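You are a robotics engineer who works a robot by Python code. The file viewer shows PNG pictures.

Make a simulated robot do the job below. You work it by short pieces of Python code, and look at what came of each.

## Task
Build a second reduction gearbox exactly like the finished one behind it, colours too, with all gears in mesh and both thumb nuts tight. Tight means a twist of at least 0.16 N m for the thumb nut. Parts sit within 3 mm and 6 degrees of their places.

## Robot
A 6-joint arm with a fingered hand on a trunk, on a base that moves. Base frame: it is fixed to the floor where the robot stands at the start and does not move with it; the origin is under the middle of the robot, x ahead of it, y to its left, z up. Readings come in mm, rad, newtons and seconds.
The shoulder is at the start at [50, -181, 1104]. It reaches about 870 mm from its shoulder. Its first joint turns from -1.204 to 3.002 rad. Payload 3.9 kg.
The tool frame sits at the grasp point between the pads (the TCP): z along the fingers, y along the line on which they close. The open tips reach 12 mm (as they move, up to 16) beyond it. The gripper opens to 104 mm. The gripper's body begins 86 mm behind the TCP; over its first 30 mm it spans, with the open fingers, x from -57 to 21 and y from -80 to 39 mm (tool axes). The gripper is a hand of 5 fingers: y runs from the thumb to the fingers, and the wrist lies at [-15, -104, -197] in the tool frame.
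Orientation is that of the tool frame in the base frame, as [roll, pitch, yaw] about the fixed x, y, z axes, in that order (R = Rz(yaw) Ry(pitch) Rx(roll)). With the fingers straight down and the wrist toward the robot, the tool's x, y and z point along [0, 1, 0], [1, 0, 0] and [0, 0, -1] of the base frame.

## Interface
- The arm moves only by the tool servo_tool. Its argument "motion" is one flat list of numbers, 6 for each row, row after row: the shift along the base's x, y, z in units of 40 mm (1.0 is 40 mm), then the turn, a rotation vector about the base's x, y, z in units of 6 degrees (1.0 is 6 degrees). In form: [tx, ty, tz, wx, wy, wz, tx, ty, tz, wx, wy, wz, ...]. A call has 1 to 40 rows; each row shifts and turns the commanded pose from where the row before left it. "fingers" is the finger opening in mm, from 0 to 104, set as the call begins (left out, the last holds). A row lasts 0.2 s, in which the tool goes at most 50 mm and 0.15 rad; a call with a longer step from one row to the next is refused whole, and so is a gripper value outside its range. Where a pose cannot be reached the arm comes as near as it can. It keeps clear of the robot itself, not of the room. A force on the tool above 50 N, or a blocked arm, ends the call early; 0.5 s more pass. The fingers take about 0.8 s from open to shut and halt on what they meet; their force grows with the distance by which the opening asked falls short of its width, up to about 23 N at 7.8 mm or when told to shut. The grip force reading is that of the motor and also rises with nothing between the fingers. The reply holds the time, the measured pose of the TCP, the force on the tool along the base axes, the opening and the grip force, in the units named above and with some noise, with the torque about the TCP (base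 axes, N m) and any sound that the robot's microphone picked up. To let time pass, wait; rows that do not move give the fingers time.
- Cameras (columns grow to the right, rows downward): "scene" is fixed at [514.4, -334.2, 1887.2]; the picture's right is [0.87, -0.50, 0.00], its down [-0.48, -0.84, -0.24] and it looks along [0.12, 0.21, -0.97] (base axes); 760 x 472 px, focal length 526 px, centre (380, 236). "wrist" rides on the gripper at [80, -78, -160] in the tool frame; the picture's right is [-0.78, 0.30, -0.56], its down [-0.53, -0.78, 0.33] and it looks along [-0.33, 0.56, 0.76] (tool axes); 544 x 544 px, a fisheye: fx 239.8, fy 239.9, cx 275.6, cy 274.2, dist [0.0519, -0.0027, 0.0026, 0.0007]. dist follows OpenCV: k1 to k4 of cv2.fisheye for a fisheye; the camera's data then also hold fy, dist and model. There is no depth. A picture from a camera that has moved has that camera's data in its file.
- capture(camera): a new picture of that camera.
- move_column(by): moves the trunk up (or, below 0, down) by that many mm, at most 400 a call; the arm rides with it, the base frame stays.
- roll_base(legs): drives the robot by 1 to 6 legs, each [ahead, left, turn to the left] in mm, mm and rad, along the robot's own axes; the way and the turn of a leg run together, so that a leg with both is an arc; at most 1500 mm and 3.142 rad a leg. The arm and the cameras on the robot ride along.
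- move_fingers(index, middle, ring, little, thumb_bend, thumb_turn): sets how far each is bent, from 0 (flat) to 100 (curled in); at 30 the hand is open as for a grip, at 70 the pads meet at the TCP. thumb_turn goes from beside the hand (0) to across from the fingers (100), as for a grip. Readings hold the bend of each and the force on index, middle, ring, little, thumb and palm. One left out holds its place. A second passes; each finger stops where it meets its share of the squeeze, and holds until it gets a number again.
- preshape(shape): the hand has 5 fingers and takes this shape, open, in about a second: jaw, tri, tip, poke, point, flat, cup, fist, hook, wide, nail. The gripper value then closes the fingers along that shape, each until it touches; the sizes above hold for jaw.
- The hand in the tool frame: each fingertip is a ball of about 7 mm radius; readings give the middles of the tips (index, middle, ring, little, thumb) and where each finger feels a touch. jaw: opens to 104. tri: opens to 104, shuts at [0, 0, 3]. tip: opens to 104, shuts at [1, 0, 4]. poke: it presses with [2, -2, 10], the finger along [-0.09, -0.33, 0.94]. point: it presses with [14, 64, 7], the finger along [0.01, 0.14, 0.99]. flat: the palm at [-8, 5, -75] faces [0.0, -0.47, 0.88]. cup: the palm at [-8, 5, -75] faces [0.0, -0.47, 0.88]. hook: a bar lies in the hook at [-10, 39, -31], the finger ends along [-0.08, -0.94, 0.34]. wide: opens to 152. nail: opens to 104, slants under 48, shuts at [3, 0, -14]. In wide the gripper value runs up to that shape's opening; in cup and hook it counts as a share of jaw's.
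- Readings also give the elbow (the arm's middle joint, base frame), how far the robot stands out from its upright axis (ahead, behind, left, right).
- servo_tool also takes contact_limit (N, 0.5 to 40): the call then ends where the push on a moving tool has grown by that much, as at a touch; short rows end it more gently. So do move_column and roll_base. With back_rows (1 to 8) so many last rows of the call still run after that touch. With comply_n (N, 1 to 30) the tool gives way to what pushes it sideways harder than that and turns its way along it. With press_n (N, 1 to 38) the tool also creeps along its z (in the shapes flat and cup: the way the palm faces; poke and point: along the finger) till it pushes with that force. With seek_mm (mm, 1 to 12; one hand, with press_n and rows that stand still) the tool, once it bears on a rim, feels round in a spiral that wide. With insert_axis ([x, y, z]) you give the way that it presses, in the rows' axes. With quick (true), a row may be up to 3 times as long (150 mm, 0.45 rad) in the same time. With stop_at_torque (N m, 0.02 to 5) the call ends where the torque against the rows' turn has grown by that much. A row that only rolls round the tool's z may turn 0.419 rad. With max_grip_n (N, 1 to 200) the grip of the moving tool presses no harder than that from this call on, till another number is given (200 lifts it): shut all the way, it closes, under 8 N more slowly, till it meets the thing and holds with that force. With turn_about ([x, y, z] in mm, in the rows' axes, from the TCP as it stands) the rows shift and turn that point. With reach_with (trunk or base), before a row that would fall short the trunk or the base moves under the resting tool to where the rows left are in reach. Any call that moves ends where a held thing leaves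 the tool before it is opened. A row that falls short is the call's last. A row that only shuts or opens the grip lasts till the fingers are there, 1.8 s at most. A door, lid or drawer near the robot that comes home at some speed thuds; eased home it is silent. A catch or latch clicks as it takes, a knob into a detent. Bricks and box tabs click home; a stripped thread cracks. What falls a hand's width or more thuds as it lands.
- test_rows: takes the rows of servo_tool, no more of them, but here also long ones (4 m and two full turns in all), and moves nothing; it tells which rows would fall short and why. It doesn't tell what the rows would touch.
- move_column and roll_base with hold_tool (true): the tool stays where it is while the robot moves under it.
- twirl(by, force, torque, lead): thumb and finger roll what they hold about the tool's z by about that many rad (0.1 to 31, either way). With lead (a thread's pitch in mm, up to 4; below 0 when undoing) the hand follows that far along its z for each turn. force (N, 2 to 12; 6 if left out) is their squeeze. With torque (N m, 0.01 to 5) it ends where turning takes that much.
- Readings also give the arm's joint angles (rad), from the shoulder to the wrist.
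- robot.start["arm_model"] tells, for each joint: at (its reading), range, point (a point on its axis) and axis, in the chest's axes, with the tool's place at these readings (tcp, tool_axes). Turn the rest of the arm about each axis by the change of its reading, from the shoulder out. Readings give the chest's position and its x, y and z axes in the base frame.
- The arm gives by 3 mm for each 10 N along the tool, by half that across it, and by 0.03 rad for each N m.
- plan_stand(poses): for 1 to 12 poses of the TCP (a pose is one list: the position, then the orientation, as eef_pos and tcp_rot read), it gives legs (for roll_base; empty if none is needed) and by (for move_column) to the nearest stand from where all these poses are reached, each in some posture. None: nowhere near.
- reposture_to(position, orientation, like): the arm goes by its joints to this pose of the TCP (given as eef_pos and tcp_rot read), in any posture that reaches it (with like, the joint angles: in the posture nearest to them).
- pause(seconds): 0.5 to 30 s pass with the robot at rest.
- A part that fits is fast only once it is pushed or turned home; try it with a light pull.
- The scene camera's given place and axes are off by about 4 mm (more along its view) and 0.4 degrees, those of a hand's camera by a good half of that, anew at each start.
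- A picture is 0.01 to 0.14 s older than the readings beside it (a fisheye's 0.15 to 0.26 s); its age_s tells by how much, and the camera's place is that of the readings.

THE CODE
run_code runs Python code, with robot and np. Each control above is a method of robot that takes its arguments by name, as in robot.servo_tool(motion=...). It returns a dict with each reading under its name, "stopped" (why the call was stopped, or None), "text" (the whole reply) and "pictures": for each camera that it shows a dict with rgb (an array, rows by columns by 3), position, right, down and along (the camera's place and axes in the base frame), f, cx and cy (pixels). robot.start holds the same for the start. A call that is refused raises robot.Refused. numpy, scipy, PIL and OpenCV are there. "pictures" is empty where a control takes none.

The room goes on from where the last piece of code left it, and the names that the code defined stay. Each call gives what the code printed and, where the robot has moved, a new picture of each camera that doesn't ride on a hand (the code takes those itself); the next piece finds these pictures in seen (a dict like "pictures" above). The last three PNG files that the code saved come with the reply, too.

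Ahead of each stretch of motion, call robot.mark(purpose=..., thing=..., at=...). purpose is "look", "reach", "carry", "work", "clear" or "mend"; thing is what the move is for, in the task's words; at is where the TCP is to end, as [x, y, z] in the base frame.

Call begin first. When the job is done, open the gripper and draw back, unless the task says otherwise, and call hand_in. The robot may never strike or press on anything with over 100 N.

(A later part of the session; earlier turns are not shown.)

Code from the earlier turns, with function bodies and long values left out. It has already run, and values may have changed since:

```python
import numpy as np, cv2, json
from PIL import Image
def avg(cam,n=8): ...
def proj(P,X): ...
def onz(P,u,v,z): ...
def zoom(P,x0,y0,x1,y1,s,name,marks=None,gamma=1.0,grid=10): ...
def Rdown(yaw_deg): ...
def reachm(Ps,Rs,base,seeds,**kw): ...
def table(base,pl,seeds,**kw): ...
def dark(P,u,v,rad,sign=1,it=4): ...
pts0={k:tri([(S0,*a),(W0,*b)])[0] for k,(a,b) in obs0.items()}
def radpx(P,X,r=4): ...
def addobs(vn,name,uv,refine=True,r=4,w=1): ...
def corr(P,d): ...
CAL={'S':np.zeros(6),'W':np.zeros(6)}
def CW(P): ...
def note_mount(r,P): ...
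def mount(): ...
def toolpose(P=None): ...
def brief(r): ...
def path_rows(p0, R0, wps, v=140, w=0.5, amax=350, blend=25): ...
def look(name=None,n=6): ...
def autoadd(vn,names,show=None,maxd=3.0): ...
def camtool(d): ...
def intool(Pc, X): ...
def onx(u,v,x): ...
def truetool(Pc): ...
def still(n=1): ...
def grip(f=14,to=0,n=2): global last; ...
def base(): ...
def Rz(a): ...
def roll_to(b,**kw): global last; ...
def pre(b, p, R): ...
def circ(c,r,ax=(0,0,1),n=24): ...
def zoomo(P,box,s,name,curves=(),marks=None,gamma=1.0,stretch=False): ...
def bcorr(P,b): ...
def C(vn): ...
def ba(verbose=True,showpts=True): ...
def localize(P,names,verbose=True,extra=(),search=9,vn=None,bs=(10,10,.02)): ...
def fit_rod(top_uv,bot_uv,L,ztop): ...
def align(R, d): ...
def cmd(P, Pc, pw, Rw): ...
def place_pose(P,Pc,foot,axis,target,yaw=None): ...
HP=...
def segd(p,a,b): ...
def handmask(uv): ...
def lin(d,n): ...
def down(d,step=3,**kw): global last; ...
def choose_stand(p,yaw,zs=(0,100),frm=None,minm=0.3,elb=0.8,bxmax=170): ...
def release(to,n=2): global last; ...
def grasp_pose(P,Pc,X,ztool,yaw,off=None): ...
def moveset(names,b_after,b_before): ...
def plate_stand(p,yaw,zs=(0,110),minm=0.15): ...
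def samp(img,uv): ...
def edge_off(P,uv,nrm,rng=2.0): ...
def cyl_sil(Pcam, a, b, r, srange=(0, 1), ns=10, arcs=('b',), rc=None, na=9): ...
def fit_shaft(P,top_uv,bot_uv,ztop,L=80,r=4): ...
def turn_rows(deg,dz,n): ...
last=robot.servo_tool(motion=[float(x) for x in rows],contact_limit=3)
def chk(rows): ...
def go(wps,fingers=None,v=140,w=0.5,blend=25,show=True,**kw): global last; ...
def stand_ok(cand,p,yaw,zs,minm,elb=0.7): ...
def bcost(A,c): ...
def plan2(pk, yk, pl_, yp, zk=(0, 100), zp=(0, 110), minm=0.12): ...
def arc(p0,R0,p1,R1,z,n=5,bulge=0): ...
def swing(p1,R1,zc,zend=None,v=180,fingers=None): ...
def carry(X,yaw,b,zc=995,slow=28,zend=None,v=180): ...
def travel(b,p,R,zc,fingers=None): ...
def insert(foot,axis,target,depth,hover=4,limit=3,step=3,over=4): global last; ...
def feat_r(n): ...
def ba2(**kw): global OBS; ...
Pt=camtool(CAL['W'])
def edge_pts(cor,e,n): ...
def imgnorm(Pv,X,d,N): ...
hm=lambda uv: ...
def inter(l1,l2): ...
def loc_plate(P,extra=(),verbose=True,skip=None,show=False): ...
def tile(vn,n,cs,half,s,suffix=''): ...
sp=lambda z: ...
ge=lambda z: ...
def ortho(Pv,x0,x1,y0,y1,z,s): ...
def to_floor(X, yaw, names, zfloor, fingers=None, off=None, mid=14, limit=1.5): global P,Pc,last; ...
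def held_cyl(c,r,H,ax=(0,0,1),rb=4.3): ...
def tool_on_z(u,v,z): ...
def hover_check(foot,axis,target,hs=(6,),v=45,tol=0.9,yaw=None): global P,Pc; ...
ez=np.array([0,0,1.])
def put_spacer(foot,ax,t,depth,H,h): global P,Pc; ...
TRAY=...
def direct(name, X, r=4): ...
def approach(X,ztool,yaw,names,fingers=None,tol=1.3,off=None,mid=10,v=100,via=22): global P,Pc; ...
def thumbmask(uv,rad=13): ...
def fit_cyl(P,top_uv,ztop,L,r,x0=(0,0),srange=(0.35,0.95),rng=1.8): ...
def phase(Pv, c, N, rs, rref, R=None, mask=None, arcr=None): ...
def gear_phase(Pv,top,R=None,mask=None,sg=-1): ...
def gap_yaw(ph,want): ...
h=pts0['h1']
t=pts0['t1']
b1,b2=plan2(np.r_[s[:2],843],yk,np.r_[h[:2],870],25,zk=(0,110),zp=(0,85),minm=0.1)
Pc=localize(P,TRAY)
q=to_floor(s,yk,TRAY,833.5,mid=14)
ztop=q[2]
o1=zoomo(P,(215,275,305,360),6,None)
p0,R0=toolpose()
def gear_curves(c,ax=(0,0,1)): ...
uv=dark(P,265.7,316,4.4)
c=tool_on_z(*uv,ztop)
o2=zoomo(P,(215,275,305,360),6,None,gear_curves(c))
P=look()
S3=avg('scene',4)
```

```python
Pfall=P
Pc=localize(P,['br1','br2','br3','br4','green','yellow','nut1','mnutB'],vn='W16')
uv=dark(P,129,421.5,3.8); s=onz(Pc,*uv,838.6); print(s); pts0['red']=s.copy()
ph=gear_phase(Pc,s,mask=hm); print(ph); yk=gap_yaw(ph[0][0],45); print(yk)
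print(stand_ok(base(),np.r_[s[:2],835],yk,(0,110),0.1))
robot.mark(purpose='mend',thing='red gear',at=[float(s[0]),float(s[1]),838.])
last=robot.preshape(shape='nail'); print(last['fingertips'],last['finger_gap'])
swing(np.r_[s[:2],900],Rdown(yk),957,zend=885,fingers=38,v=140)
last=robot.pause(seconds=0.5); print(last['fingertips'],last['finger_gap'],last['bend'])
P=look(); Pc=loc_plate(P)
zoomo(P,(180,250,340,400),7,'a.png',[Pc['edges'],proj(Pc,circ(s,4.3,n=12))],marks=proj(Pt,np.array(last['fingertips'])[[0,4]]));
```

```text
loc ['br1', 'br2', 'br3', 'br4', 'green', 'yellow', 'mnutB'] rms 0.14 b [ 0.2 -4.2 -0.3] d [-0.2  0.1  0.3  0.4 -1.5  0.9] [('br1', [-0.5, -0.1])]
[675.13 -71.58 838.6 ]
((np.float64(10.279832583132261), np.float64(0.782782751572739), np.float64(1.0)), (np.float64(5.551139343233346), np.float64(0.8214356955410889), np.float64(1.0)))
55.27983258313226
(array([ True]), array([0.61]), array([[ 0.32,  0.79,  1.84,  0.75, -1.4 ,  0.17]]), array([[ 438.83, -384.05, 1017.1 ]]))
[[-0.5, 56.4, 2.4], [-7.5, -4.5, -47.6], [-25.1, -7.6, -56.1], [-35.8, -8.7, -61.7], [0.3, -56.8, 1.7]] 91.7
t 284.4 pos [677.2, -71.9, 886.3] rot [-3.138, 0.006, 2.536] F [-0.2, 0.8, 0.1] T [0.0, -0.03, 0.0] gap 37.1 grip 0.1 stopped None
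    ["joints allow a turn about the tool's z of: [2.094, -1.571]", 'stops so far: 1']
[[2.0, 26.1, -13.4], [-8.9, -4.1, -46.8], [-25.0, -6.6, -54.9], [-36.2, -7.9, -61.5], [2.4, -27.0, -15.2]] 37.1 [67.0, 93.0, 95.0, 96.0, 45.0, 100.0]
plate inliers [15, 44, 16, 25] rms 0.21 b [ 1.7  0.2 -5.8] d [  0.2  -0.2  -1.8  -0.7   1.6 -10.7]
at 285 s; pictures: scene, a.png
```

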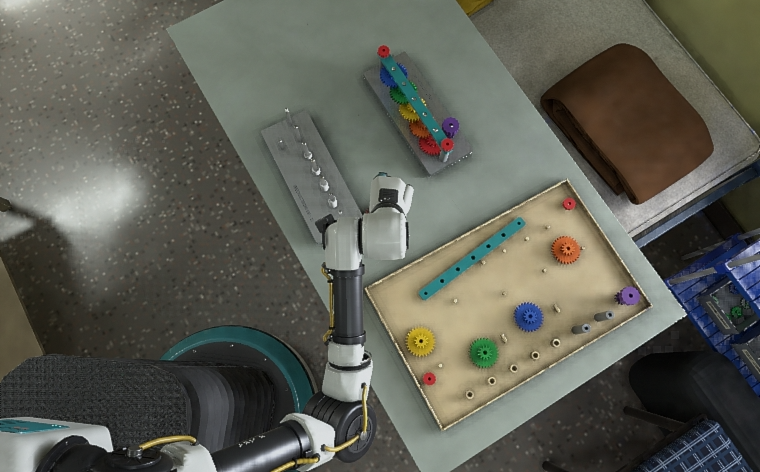

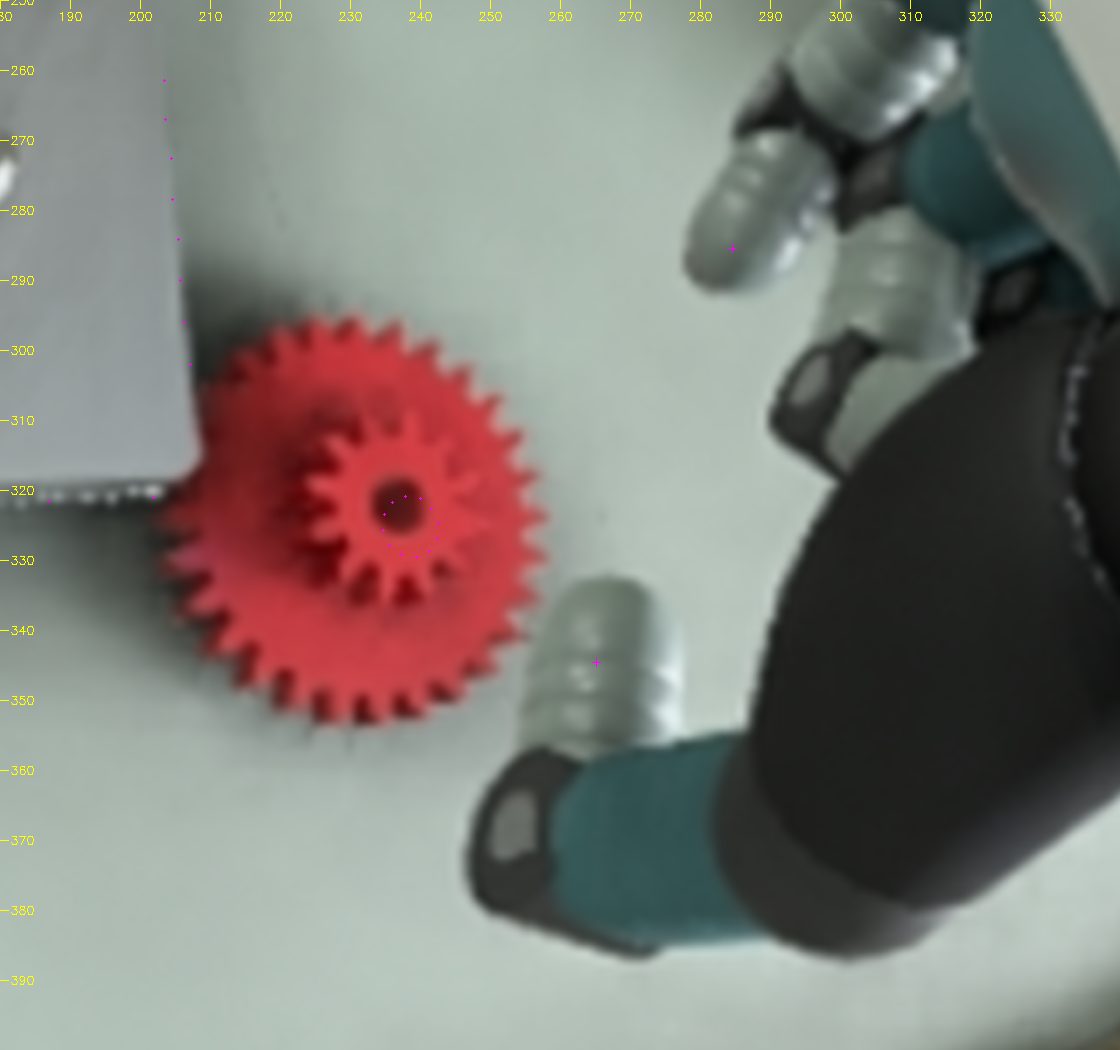

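```python
GN=np.array([2.7,1.4,0])
def loc_any(P):
    return loc_plate(P)
def redo_gear(Pc,P,s,z):
    uv=dark(P,*proj(Pc,s)[0],radpx(Pc,s,4)); uv=dark(P,*uv,radpx(Pc,s,4)); return onz(Pc,*uv,z)
s=onz(Pc,*dark(P,237.2,322.1,3.8),838.6); print(s,gear_phase(Pc,s,mask=hm))
pc,Rw=grasp_pose(P,Pc,s,-18,yk,GN)
go([(pc+[0,0,40],Rw),(pc+[0,0,15],Rw)],v=70,blend=8,show=False)
P=look(); Pc=loc_plate(P); s=redo_gear(Pc,P,s,838.6); print(s,intool(Pc,s),gear_phase(Pc,s,mask=hm))
zoomo(P,(205,250,330,390),7,'a.png',[Pc['edges'],proj(Pc,circ(s,4.3,n=12)),proj(Pc,circ(s-[0,0,10],29.4,n=56))],marks=proj(Pt,np.array(last['fingertips'])[[0,4]]));
```

```text
[673.62 -68.37 838.6 ] ((np.float64(10.375997364981819), np.float64(0.7983598732578058), np.float64(1.0)), (np.float64(6.4008187915208685), np.float64(0.7167767233946778), np.float64(0.8660714285714286)))
plate inliers [12, 44, 16, 36] rms 0.20 b [ 0.   0.2 -5.5] d [ -0.3   0.2   1.1  -0.6  18.2 -15.3]
[674.13 -67.61 838.6 ] [[ 2.6   1.76 -2.38]] ((np.float64(10.010135982833956), np.float64(0.8266909025077297), np.float64(0.5885416666666666)), (np.float64(6.36518624294024), np.float64(0.4518784854426023), np.float64(0.4375)))
at 287 s; pictures: scene, a.png
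```

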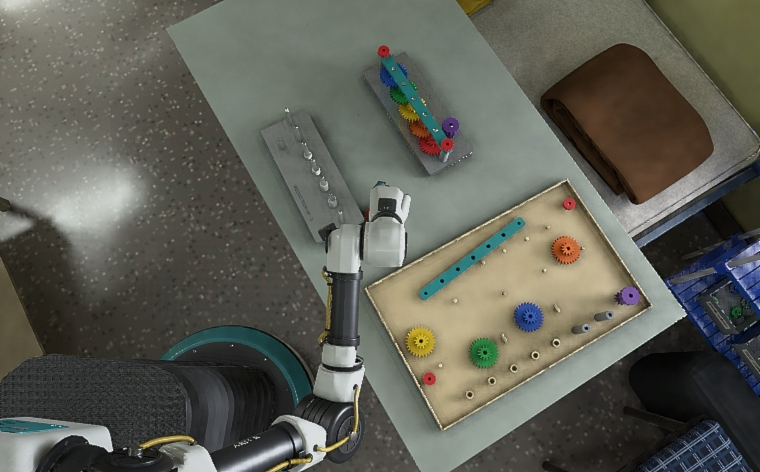

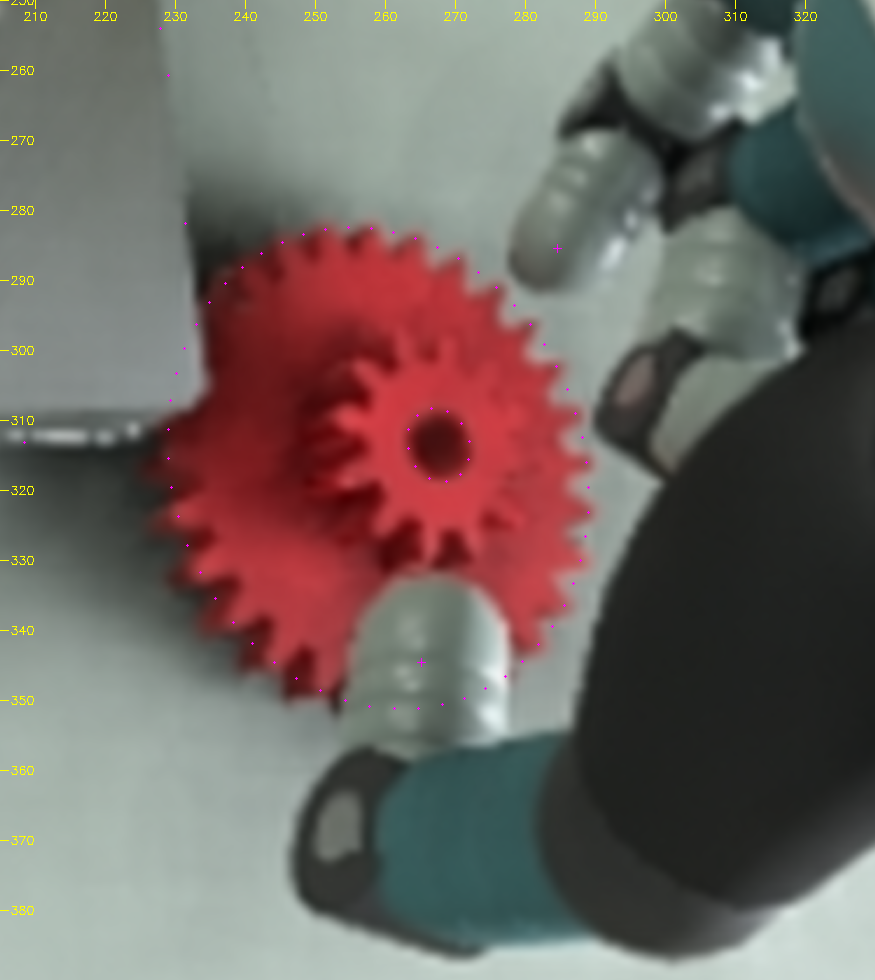

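```python
last=robot.servo_tool(motion=lin([0,0,-10],3)+lin([0,0,-12],7),contact_limit=2); brief(last); print(last['finger forces'],last['fingertips'])
P=look(); o1=zoomo(P,(225,255,325,375),5,None,marks=proj(Pt,np.array(last['fingertips'])[[0,4]]))
p1,_=toolpose(P); print(p1)
last=robot.servo_tool(motion=still(5),fingers=0,max_grip_n=6,press_n=3); brief(last); print(last['finger forces'],last['fingertips'])
P=look(); o2=zoomo(P,(225,255,325,375),5,None,marks=proj(Pt,np.array(last['fingertips'])[[0,4]]))
Image.fromarray(np.hstack([o1,o2])).save('a.png')
```

```text
t 288.5 pos [672.0, -69.7, 820.9] rot [3.141, -0.016, 2.535] F [-0.7, -1.2, 0.3] T [-0.01, 0.01, 0.03] gap 37.5 grip 0.0 stopped stopped in row 7: the force on the tool changed by as much as was asked; the commanded pose now lies on the row's line, as far along as the tool got
    ["joints allow a turn about the tool's z of: [2.618, -1.571]", 'stops so far: 1', "stopped in row 7: the force on the tool changed by as much as was asked; the commanded pose now lies on the row's line, as far along as the tool got"]
[0.0, 0.0, 0.1, 0.0, 0.2, 0.0] [[2.0, 26.1, -13.4], [-8.9, -4.1, -46.8], [-25.0, -6.6, -54.9], [-36.2, -7.9, -61.5], [2.4, -27.0, -15.2]]
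[672.63 -70.42 821.18]
t 290.8 pos [672.4, -69.4, 820.7] rot [3.137, -0.014, 2.535] F [0.1, -0.3, 3.0] T [0.01, 0.02, -0.02] gap 21.5 grip 6.2 stopped None
    ['mean force: [0.36, -0.16, 3.85]', 'touch: [[1.9, 13.1, -9.2], -, -, -, [-0.2, -14.5, -13.2]]', "joints allow a turn about the tool's z of: [2.618, -1.571]", 'stops so far: 1']
[8.4, 0.1, 0.0, 0.0, 8.5, 0.0] [[2.4, 16.5, -13.4], [-9.4, -3.9, -58.9], [-25.0, -5.8, -64.2], [-35.6, -6.4, -70.0], [3.0, -19.6, -13.9]]
at 291 s; pictures: scene, a.png
```

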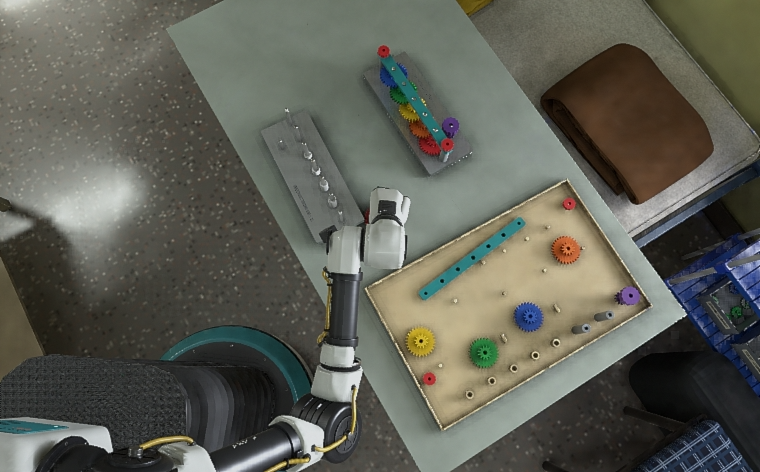

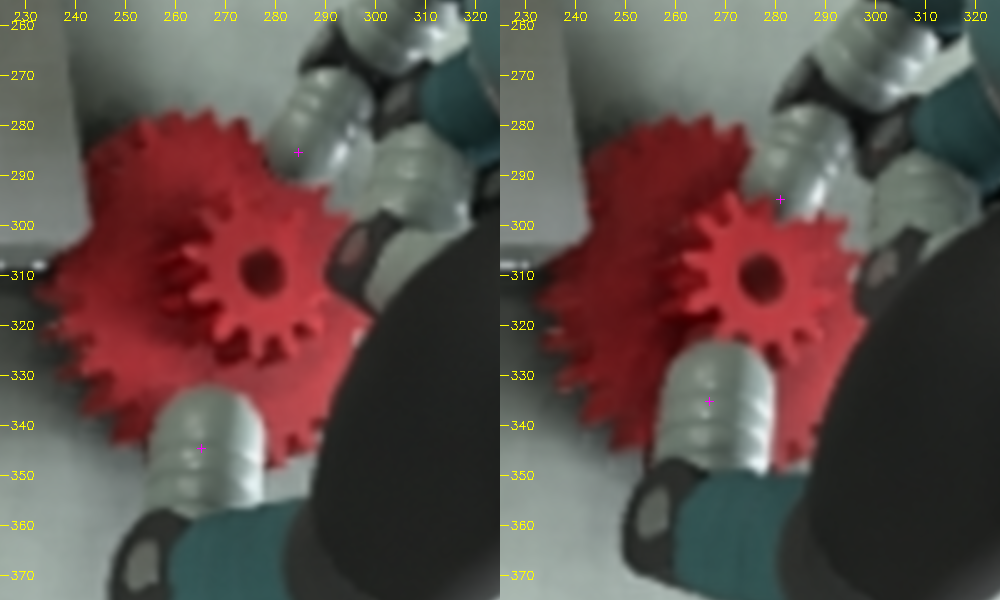

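```python
p0,R0=toolpose(); print(p0)
go([(p0+[0,0,14],R0)],v=30); print(last['fingertips'],last['finger forces'])
P=look(); uv1=dark(P,277,311,4.8); o1=zoomo(P,(225,270,315,360),6,None)
last=robot.pause(seconds=4); brief(last); print(last['fingertips'],last['finger forces'])
P=look(); uv2=dark(P,*uv1,4.8); o2=zoomo(P,(225,270,315,360),6,None,gear_curves(tool_on_z(*uv2,-17.7)))
print(uv1,uv2,tool_on_z(*uv2,-17.7))
Image.fromarray(np.hstack([o1,o2])).save('a.png')
```

```text
[672.41 -71.22 822.28]
t 291.7 pos [674.4, -70.0, 833.9] rot [3.139, -0.016, 2.535] F [1.4, 0.0, -0.2] T [-0.02, 0.04, 0.0] gap 20.7 grip 5.7 stopped None
    ['touch: [[1.0, 13.0, -10.3], -, -, -, [1.2, -14.8, -10.9]]', "joints allow a turn about the tool's z of: [2.793, -1.571]", 'stops so far: 1']
[[2.6, 17.5, -12.5], [-9.4, -3.9, -58.9], [-25.0, -5.8, -64.2], [-35.6, -6.4, -70.0], [3.1, -19.4, -15.4]] [5.9, 0.1, 0.0, 0.0, 7.9, 0.0]
t 295.7 pos [674.5, -70.0, 833.7] rot [3.139, -0.016, 2.535] F [-0.1, 0.4, -0.5] T [-0.01, -0.02, 0.0] gap 20.7 grip 5.8 stopped None
    ['mean force: [-0.07, 0.13, -0.28]', 'touch: [[1.0, 12.8, -10.7], -, -, -, [0.5, -14.7, -10.9]]', 'stops so far: 1']
[[2.6, 17.5, -12.5], [-9.4, -3.9, -58.9], [-25.0, -5.8, -64.2], [-35.6, -6.4, -70.0], [3.1, -19.4, -15.4]] [6.0, 0.0, 0.0, 0.0, 7.8, 0.1]
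(np.float64(277.0085793481744), np.float64(310.27135915996126)) (np.float64(277.03095121513337), np.float64(310.25163785850816)) [  3.6    0.39 -17.7 ]
at 296 s; pictures: scene, a.png
```

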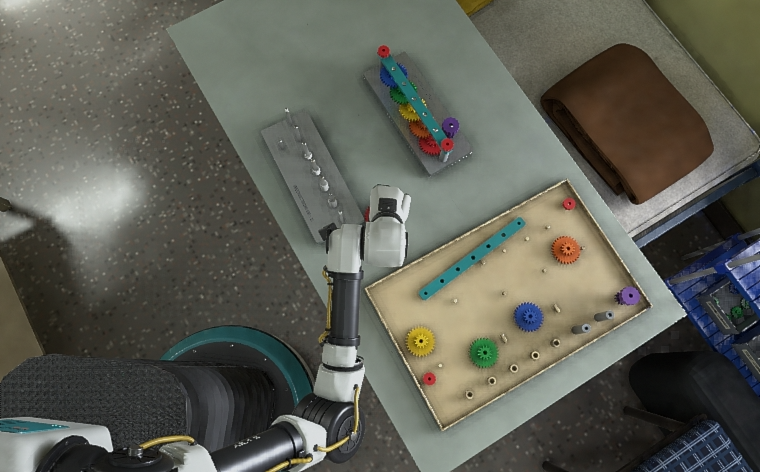

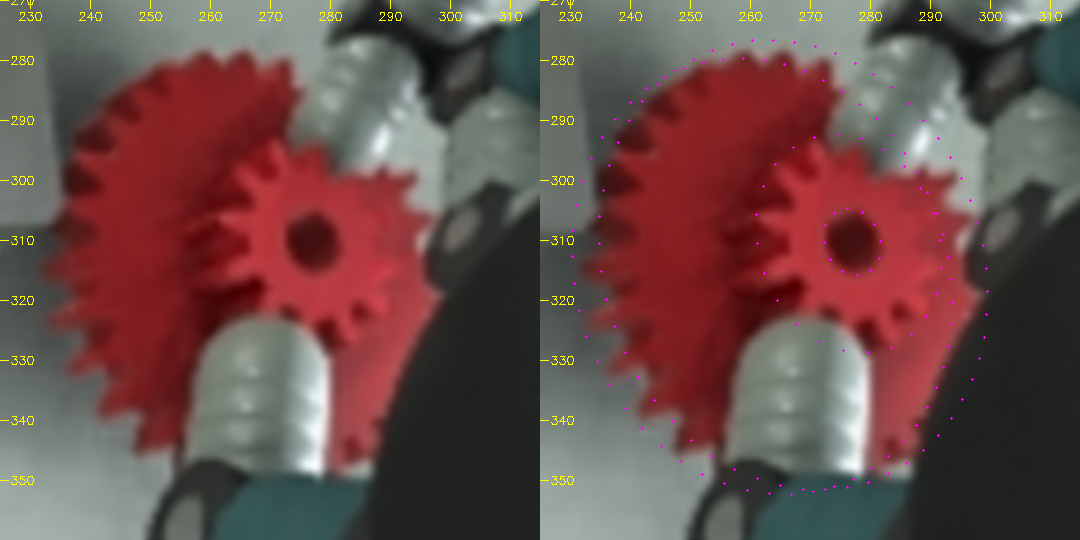

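```python
ztop=-16.2
print(stand_ok(base(),np.r_[h[:2],865],35,(0,80),0.1))
robot.mark(purpose='carry',thing='red gear',at=[float(h[0]),float(h[1]),870.])
carry(h,35,None,zc=942,slow=0,v=120)
print(last['fingertips'],last['finger forces'],last['joint angles'])
P=look(); Pc=loc_plate(P)
uv=dark(P,*uv2,4.8); c=tool_on_z(*uv,ztop); print(uv,c)
zoomo(P,(170,240,320,400),6,'a.png',gear_curves(c)+[Pc['edges'],proj(Pc,circ(h,4,n=12)),proj(Pc,circ(t,2.7,n=12)),proj(Pc,circ(pts0['post'],2.7,n=12)),proj(Pc,circ(pts0['studA'],2,n=12))]);
```

```text
(array([ True]), array([0.34]), array([[ 0.81, -0.06,  1.28, -0.26, -1.44,  0.31]]), array([[ 326.54, -105.99, 1016.86]]))
t 299.5 pos [611.3, 159.5, 939.2] rot [3.132, 0.009, 2.179] F [0.9, 0.0, -0.1] T [0.01, -0.03, -0.02] gap 21.6 grip 3.0 stopped None
    ['touch: [[1.9, 11.6, -13.8], -, -, -, [2.9, -15.4, -15.4]]', "joints allow a turn about the tool's z of: [1.222, -1.571]", 'stops so far: 1']
[[3.0, 17.2, -14.0], [-9.0, -2.8, -53.6], [-25.7, -5.6, -61.5], [-37.1, -6.5, -67.1], [3.2, -20.0, -15.2]] [3.3, 0.0, 0.0, 0.0, 3.1, 0.0] [0.803, -0.07, 0.0, 1.285, -0.279, -1.428, 0.312]
plate inliers [20, 44, 18, 25] rms 0.13 b [ 2.6 -3.5  2. ] d [ 0.2 -0.1 -0.2 -0.5 -0.2 -0.6]
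(np.float64(276.55008888269634), np.float64(310.95689781411045)) [  3.01   0.47 -16.2 ]
at 300 s; pictures: scene, a.png
```

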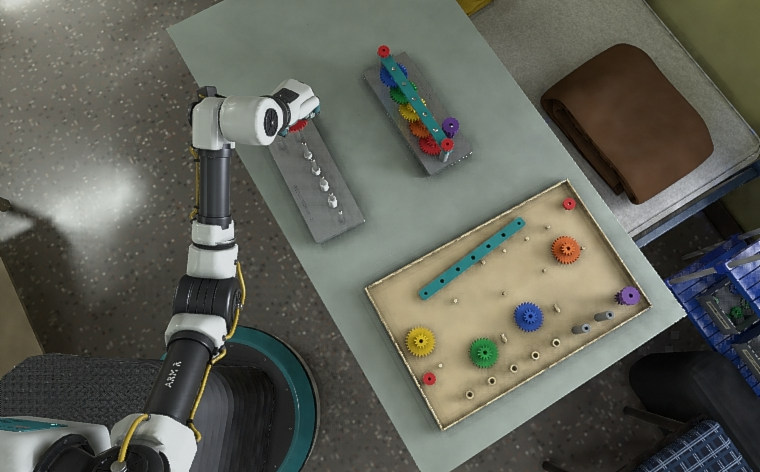

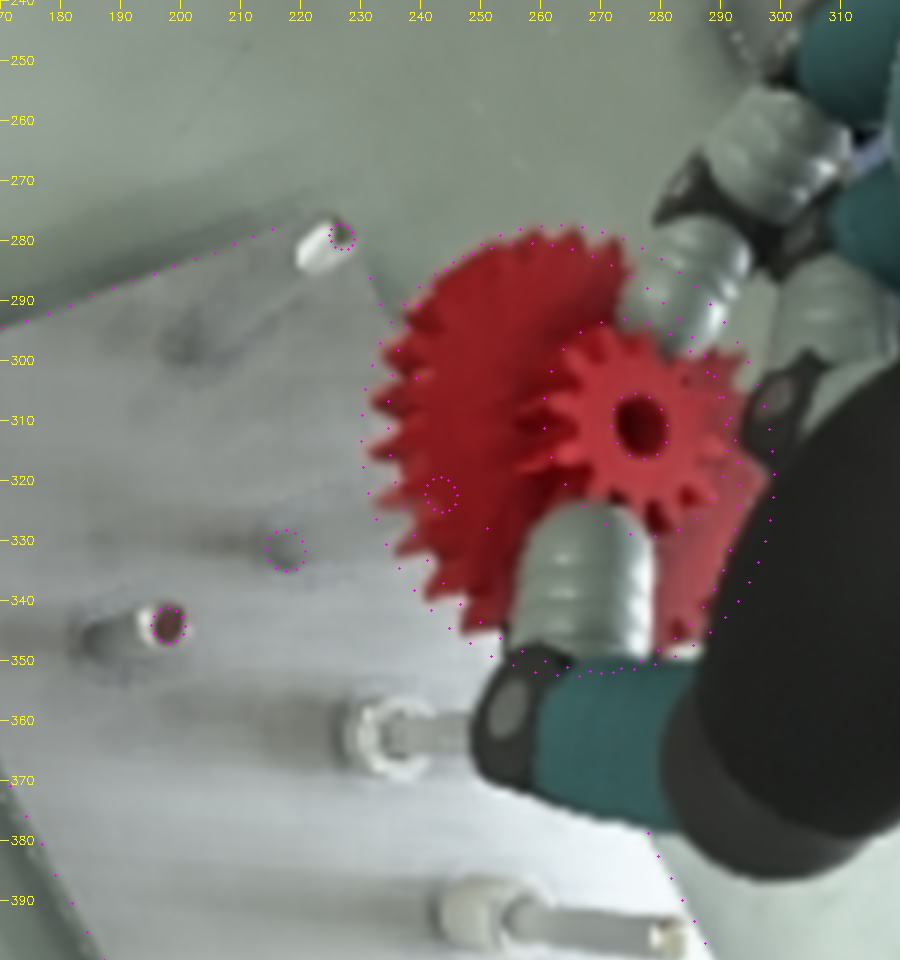

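```python
foot=c+17*ez
e=hover_check(foot,ez,t,hs=(5,),tol=1.6)
uv=dark(P,*uv,4.8); c=tool_on_z(*uv,ztop); foot=c+17*ez; print(uv,c,last['finger forces'],last.get('touch'))
o1=zoomo(P,(215,270,315,365),5,None,gear_curves(c)+[proj(Pc,circ(t,4,n=12))])
sunk=insert(foot,ez,t,36,hover=2,limit=2.0,step=3,over=0)
print(last['finger forces'],last['fingertips'])
P=look(); Pc=loc_plate(P)
o2=zoomo(P,(215,270,315,365),5,None,[proj(Pc,circ(t,2.7,n=12))])
Image.fromarray(np.hstack([o1,o2])).save('a.png')
```

```text
plate inliers [19, 44, 18, 16] rms 0.10 b [ 2.3 -1.4  0.9] d [ 0.3 -0.2 -0.4  0.   1.6 -0.7]
foot-target [-0.24  0.91  5.58] axis [  -0.4   -0.6 -100. ]
(np.float64(276.4870654527963), np.float64(310.96109095961697)) [  3.06   0.44 -16.2 ] [3.1, 0.1, 0.0, 0.0, 3.1, 0.0] [[3.0, 13.0, -13.4], None, None, None, [3.5, -15.0, -14.6]]
t 304.3 pos [609.8, 157.8, 870.4] rot [-3.141, 0.0, 2.178] F [0.3, -0.6, 0.5] T [0.04, 0.03, -0.02] gap 21.6 grip 3.5 stopped None
    ['touch: [[2.5, 12.4, -13.7], -, -, -, [3.1, -15.6, -13.9]]', "joints allow a turn about the tool's z of: [1.222, -1.396]", 'stops so far: 1']
sunk 35.4 of 36.0 xy drift [-0.94  1.51] turn 0
[3.2, 0.1, 0.0, 0.0, 3.1, 0.1] [[3.0, 17.2, -14.0], [-9.0, -2.8, -53.6], [-25.7, -5.6, -61.5], [-37.1, -6.5, -67.1], [3.2, -20.0, -15.2]]
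plate inliers [17, 44, 17, 14] rms 0.10 b [ 4.  -2.7 -1.4] d [ 0.2 -0.1 -2.1  0.3 -0.2  0.3]
at 304 s; pictures: scene, a.png
```

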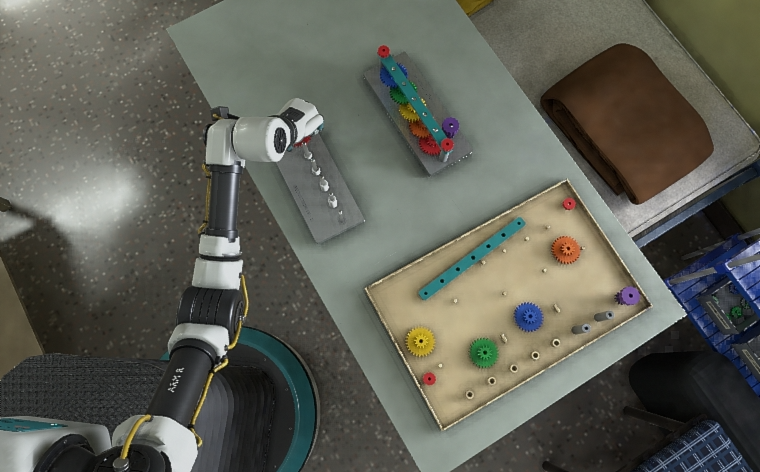

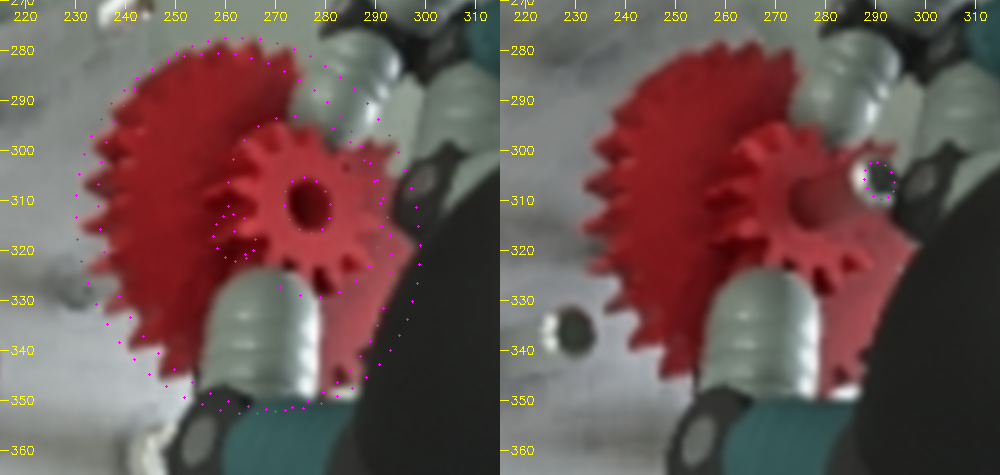

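```python
rows=lin([0,0,-29],12); print(chk(rows))
last=robot.servo_tool(motion=rows,contact_limit=1.5); brief(last); print(last['finger forces'],last['fingertips'])
P=look(); Pc=loc_plate(P); pt,Rt=truetool(Pc); print('foot above plate',pt+Rt@foot-h)
zoomo(P,(215,250,345,390),6,'a.png',[proj(Pc,circ(t,2.7,n=12))]);
```

```text
True
t 307.0 pos [609.8, 158.4, 841.4] rot [3.14, -0.002, 2.178] F [-0.3, 0.2, 0.9] T [0.05, -0.05, 0.03] gap 22.4 grip 3.2 stopped None
    ['touch: [[2.8, 13.6, -11.9], -, -, -, [2.2, -14.5, -11.4]]', "joints allow a turn about the tool's z of: [1.047, -1.396]", 'stops so far: 1']
[4.4, 0.0, 0.1, 0.1, 3.5, 0.0] [[3.0, 17.2, -14.0], [-9.0, -2.8, -53.6], [-25.7, -5.6, -61.5], [-37.1, -6.5, -67.1], [3.2, -20.0, -15.2]]
plate inliers [20, 38, 13, 16] rms 0.12 b [ 2.3 -2.1  0.5] d [-0.3  0.2  1.2  0.6 -0.1  0.4]
foot above plate [-0.53 -0.28  0.12]
at 307 s; pictures: scene, a.png
```

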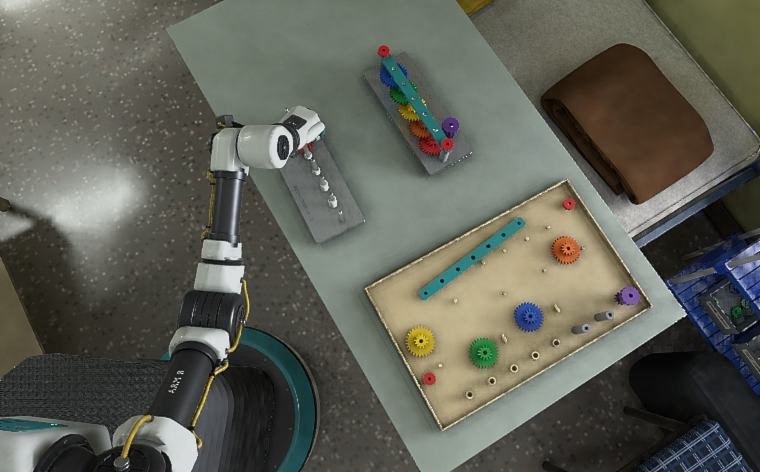

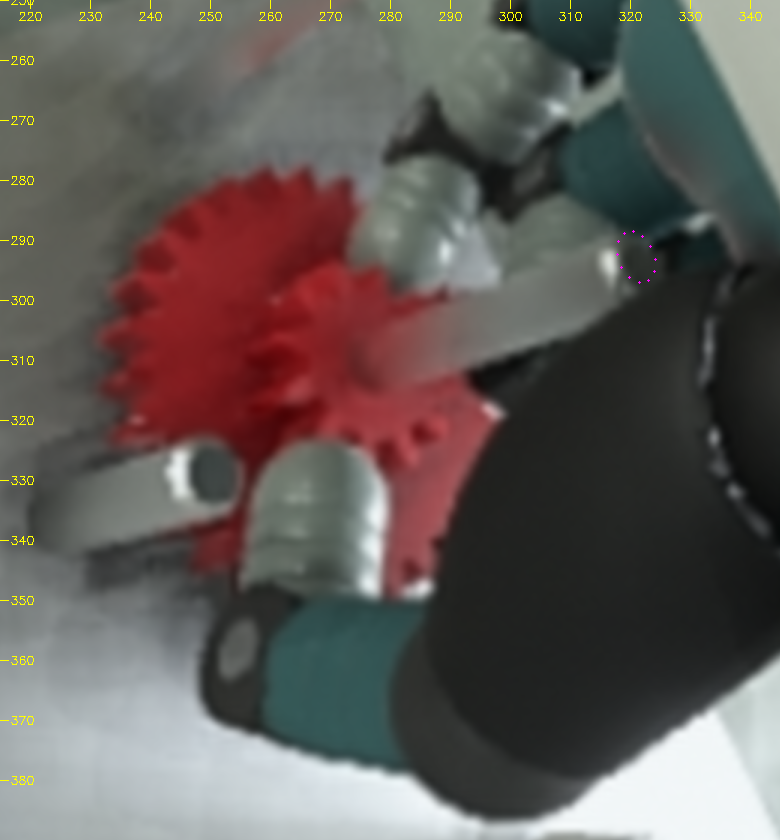

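```python
def let_go(thing,to=37,zc=930,side=2.0):
    global P,Pc
    p0,R0=toolpose(); robot.mark(purpose='clear',thing=thing,at=[float(p0[0]),float(p0[1]),float(zc)])
    release(to)
    p0,R0=toolpose(); sh=-side*R0[:,0]*[1,1,0]
    go([(p0+sh+[0,0,8],R0),(np.r_[(p0+sh)[:2],zc],R0)],v=110,blend=4)
    P=look(); Pc=loc_plate(P)
def plate_overlay(name='a.png',box=(130,230,330,400),s=5,gears=()):
    cs=[proj(Pc,circ(pts0['t%d'%k],2.7,n=12)) for k in range(1,6)]
    for k in gears:
        c0=pts0['h%d'%k]+[0,0,9*(k-1)]; cs+=[proj(Pc,circ(c0+[0,0,17.5],13.6)),proj(Pc,circ(c0+[0,0,7.5],29.4,n=56))]
    zoomo(P,box,s,name,cs)
let_go('red gear')
def shaftmask(k,z):
    a_,b_=proj(Pc,[np.r_[pts0['h%d'%k][:2],z],pts0['t%d'%k]])
    return lambda uv: hm(uv)|np.array([segd(p,a_,b_)<5.5 for p in uv])
PH={}
PH[1]=gear_phase(Pc,h+[0,0,17.5],mask=shaftmask(1,h[2]+17.5)); print(PH[1])
plate_overlay(gears=[1])
```

```text
t 308.5 pos [609.6, 158.2, 841.1] rot [3.14, 0.0, 2.178] F [0.1, 0.3, 0.4] T [0.0, 0.03, -0.01] gap 40.1 grip 0.2 stopped None
    ['mean force: [-0.06, 0.13, 0.85]', "joints allow a turn about the tool's z of: [1.047, -1.396]", 'stops so far: 1']
t 310.0 pos [609.8, 155.5, 929.5] rot [3.14, -0.002, 2.178] F [-0.2, -0.6, 0.9] T [0.02, 0.02, 0.0] gap 39.5 grip 0.0 stopped None
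    ["joints allow a turn about the tool's z of: [1.222, -1.571]", 'stops so far: 1']
plate inliers [19, 44, 19, 31] rms 0.11 b [-1.1 -2.2 -0.3] d [-0.1  0.1  4.5  1.1  0.4  0.7]
((np.float64(20.111681923056516), np.float64(0.3096230830078908), np.float64(0.6614583333333334)), (np.float64(11.588029827368684), np.float64(0.620828411951042), np.float64(0.8928571428571429)))
at 310 s; pictures: scene, a.png
```

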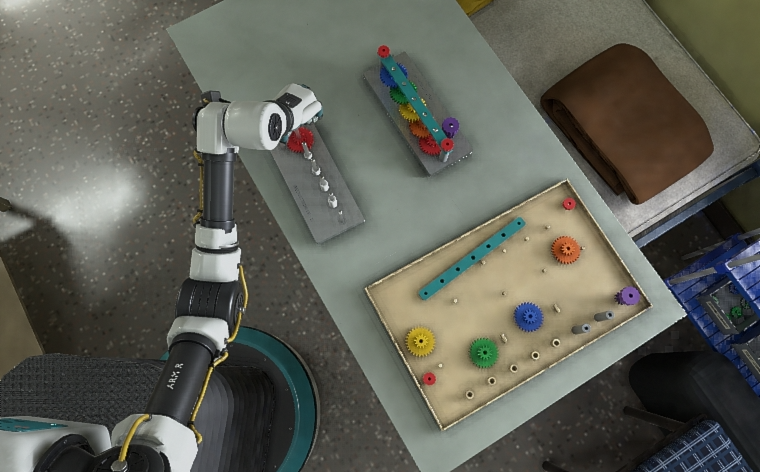

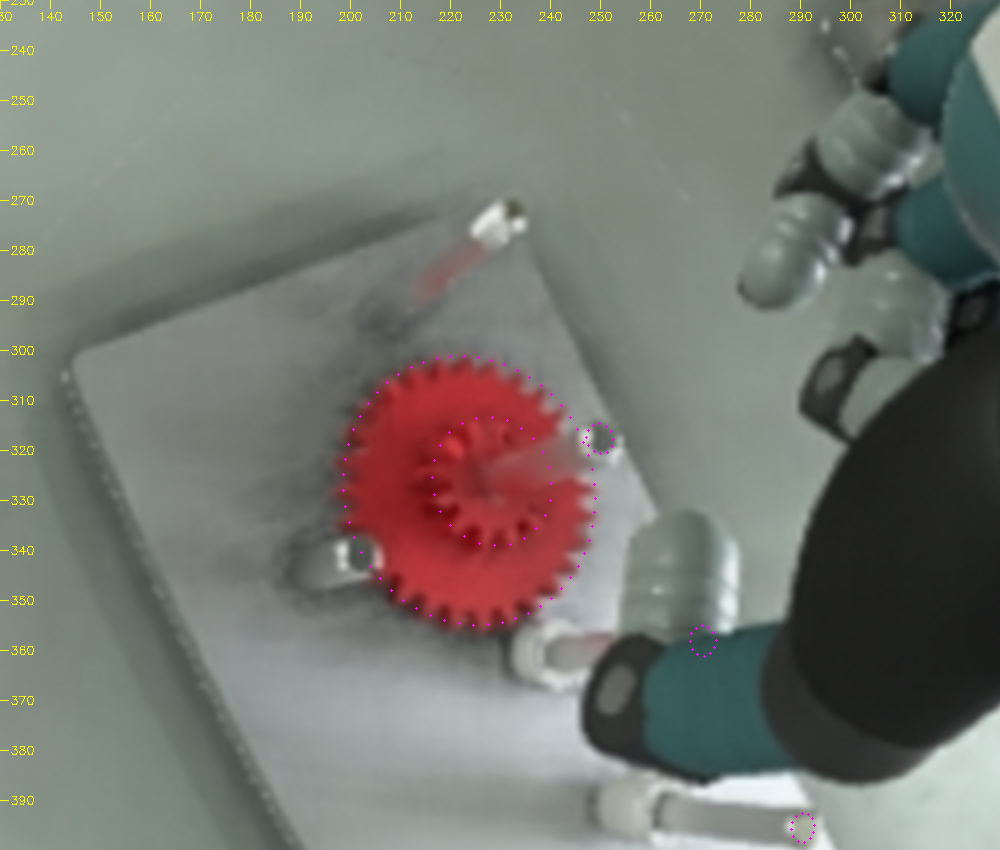

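```python
def handmask(uv):
    u,v=float(uv[0]),float(uv[1])
    if np.hypot(u-272,v-272)>262 or cv2.pointPolygonTest(HP,(u,v),True)>-4: return True
    ti,tt=proj(camtool(CAL['W']),np.array(last['fingertips'])[[0,4]])
    if last['shape']=='nail':
        k=tt+[-8,22]; return segd(uv,ti,(305,255))<15 or segd(uv,tt,k)<15 or segd(uv,k,(305,k[1]))<19
    return segd(uv,ti,(305,262))<17 or segd(uv,tt,(295,338))<17
def pin_phase(ph):
    k=np.round((ph[0][0]-(ph[1][0]-0.3))/(360/84)); return (ph[1][0]-0.3+k*360/84)%30
PIN={1:pin_phase(PH[1])}; print(PIN)
TRAY.remove('red')
def goto_gear(g,k,want,yp=35,b=None):
    global P,Pc,s,h,t,yk,b2
    s=pts0[g]; h=pts0['h%d'%k]; t=pts0['t%d'%k]
    ph=gear_phase(C('S2'),s); yk=gap_yaw(ph[0][0],want); print('pick yaw',yk)
    b1,b2=plan2(np.r_[s[:2],822],yk,np.r_[h[:2],838+9*(k-1)],yp,zk=(0,120),zp=(0,104-9*(k-1)),minm=0.1)
    robot.mark(purpose='reach',thing=g+' gear',at=[float(s[0]),float(s[1]),824.])
    travel(b1,np.r_[s[:2],890],Rdown(yk),940,fingers=38)
    P=look(); Pc=localize(P,TRAY); ph=gear_phase(Pc,s,mask=hm); print(np.round(ph,2)); yk=gap_yaw(pin_phase(ph),yk)
    pc,Rw=grasp_pose(P,Pc,s,-16.5,yk,GN)
    go([(pc+[0,0,40],Rw),(pc+[0,0,15],Rw)],v=110,blend=8,show=False)
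    P=look(); Pc=localize(P,TRAY,bs=(3,3,.005)); q=direct(g,s); print(intool(Pc,s),q)
    zoomo(P,(205,250,330,390),5,'a.png',[proj(Pc,circ(s,4.3,n=12)),proj(Pc,circ(s-[0,0,10],29.4,n=56))],marks=proj(Pt,np.array(last['fingertips'])[[0,4]]))
    return q
for y in (24.5,-5.5): plan2(np.r_[pts0['orange'][:2],822],y,np.r_[pts0['h2'][:2],847],35,zk=(0,120),zp=(0,95),minm=0.1)
```

```text
{1: np.float64(19.859458398797255)}
pick stand (136.0, -250.0, 0.94) place stand (85.0, -230.0, 0.94) cost 458
pick stand (136.0, -210.0, 0.94) place stand (102.0, -190.0, 0.94) cost 442
at 310 s; pictures: none, as the robot has not moved
```

```python
q=goto_gear('orange',2,24)
```

```text
pick yaw 25.21304300196387
pick stand (136.0, -250.0, 0.94) place stand (85.0, -230.0, 0.94) cost 458
t 314.9 pos [872.7, -301.7, 938.3] rot [-3.139, -0.004, 2.014] F [0.6, -0.6, 0.5] T [0.01, 0.0, -0.02] gap 39.5 grip 0.1 stopped None
    ["joints allow a turn about the tool's z of: [1.571, -0.524]", 'stops so far: 1']
t 316.7 pos [972.8, -317.9, 939.6] rot [-3.141, -0.003, 2.015] F [-0.6, 0.6, 0.6] T [-0.01, -0.01, 0.0] gap 39.5 grip 0.0 stopped None
    ['stops so far: 1']
   base [135.0, -249.7, 0.943] want (136.0, -250.0, 0.94)
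loc 10 rms 0.25 b [ 2.7 -3.9 -0.3] d [-0.7  0.3  1.6  1.6 -8.7  3.8] [('blue', [-0.7, -0.0])]
[[9.99 0.69 1.  ]
 [1.06 0.7  1.  ]]
loc ['blue', 'orange', 'br5', 'br6', 'br7', 'pil1', 'nut2'] rms 0.27 b [ 0.7 -1.2 -1.9] d [-0.3  0.   0.1  0.3 -2.5  2.2] [('pil1', [0.0, -0.9])]
bore px off [-0.   0.3]
[[1.25 2.94 1.76]] [1.28 2.65 1.76]
at 319 s; pictures: scene, a.png
```

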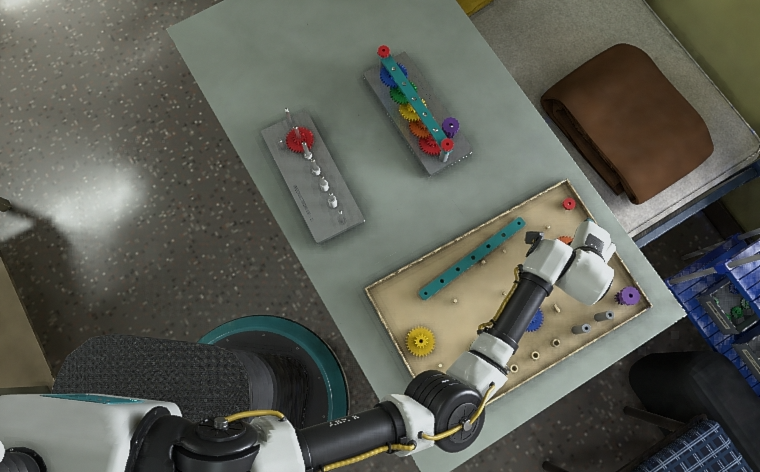

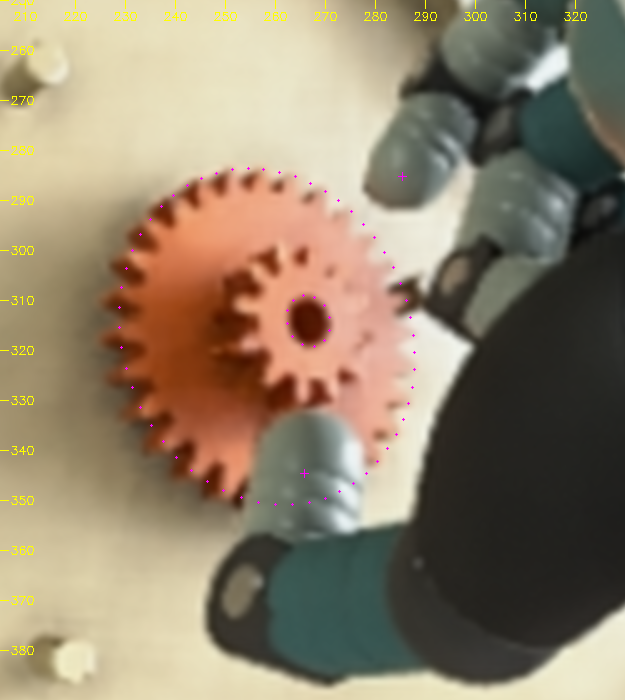

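```python
GN=np.array([3.0,1.2,0])
def take_nail(q,zq,thing,at,f=7,lift=16,off=None,limit=2):
    global last,P
    o=GN if off is None else np.array(off,float)
    p0,R0=toolpose(P); d=R0@np.r_[q[:2]-o[:2],0]; dz=q[2]-zq
    rows=path_rows(p0,R0,[(p0+d+[0,0,-(dz-6)],R0)],v=25)+lin([0,0,-11],6); assert chk(rows)
    last=robot.servo_tool(motion=rows,contact_limit=limit); brief(last)
    p1,_=toolpose(); print('went down',p0[2]-p1[2],'of',dz)
    if abs(p0[2]-p1[2]-dz)>4 or not last['stopped']: P=look(); return False
    last=robot.servo_tool(motion=still(5),fingers=0,max_grip_n=f,press_n=3); brief(last)
    if last['stopped']: P=look(); return False
    robot.mark(purpose='carry',thing=thing,at=[float(x) for x in at])
    p0,R0=toolpose(); go([(p0+[0,0,lift],R0)],v=35); print(last['fingertips'],last['finger forces'])
    P=look(); return True
def held_gear(P,zt=-16.2,uv0=(276.5,310.5)):
    uv=dark(P,*uv0,4.8); uv=dark(P,*uv,4.8); c=tool_on_z(*uv,zt)
    Pv=dict(Pt); Pv['rgb']=P['rgb']; ph=gear_phase(Pv,c,mask=hm,sg=1)
    print('held',np.round(uv,1),c,np.round(ph,2).tolist()); return c,ph
ok=take_nail(q,-16.5,'orange gear',np.r_[h[:2],850])
c,ph=held_gear(P)
zoomo(P,(220,265,320,365),6,'a.png',gear_curves(c));
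```

```text
t 320.9 pos [974.7, -323.6, 824.7] rot [3.134, 0.01, 1.993] F [-0.5, -0.2, 2.7] T [0.02, 0.03, 0.0] gap 37.0 grip 0.2 stopped stopped in row 9: the force on the tool changed by as much as was asked; the commanded pose now lies on the row's line, as far along as the tool got
    ['touch: [[4.6, 21.2, -7.0], -, -, -, [0.8, -25.4, -7.2]]', "joints allow a turn about the tool's z of: [1.222, -0.175]", 'stops so far: 1', "stopped in row 9: the force on the tool changed by as much as was asked; the commanded pose now lies on the row's line, as far along as the tool got"]
went down 18.782653734161727 of 18.26404197338215
t 322.4 pos [974.3, -323.6, 824.4] rot [3.136, 0.008, 1.993] F [-0.4, 0.5, 4.6] T [-0.02, 0.0, 0.03] gap 22.0 grip 5.9 stopped None
    ['mean force: [0.03, 0.08, 2.51]', 'touch: [[1.4, 11.2, -10.4], -, -, -, [0.6, -17.7, -11.2]]', "joints allow a turn about the tool's z of: [1.222, -0.175]", 'stops so far: 1']
t 323.4 pos [974.2, -325.1, 839.3] rot [3.136, 0.009, 1.993] F [-0.1, 0.6, 1.2] T [0.01, 0.03, 0.04] gap 21.7 grip 3.1 stopped None
    ['touch: [[0.6, 10.4, -10.8], -, -, -, [0.6, -17.6, -12.9]]', "joints allow a turn about the tool's z of: [1.222, -0.175]", 'stops so far: 1']
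[[2.4, 15.4, -13.8], [-9.3, -3.0, -55.0], [-24.7, -6.8, -61.6], [-36.9, -7.7, -68.4], [2.1, -22.4, -14.6]] [3.7, 0.0, 0.0, 0.0, 4.4, 0.0]
held [276.2 313.4] [  2.65  -1.46 -16.2 ] [[12.65, 0.93, 0.2], [8.35, 0.36, 0.36]]
at 323 s; pictures: scene, a.png
```

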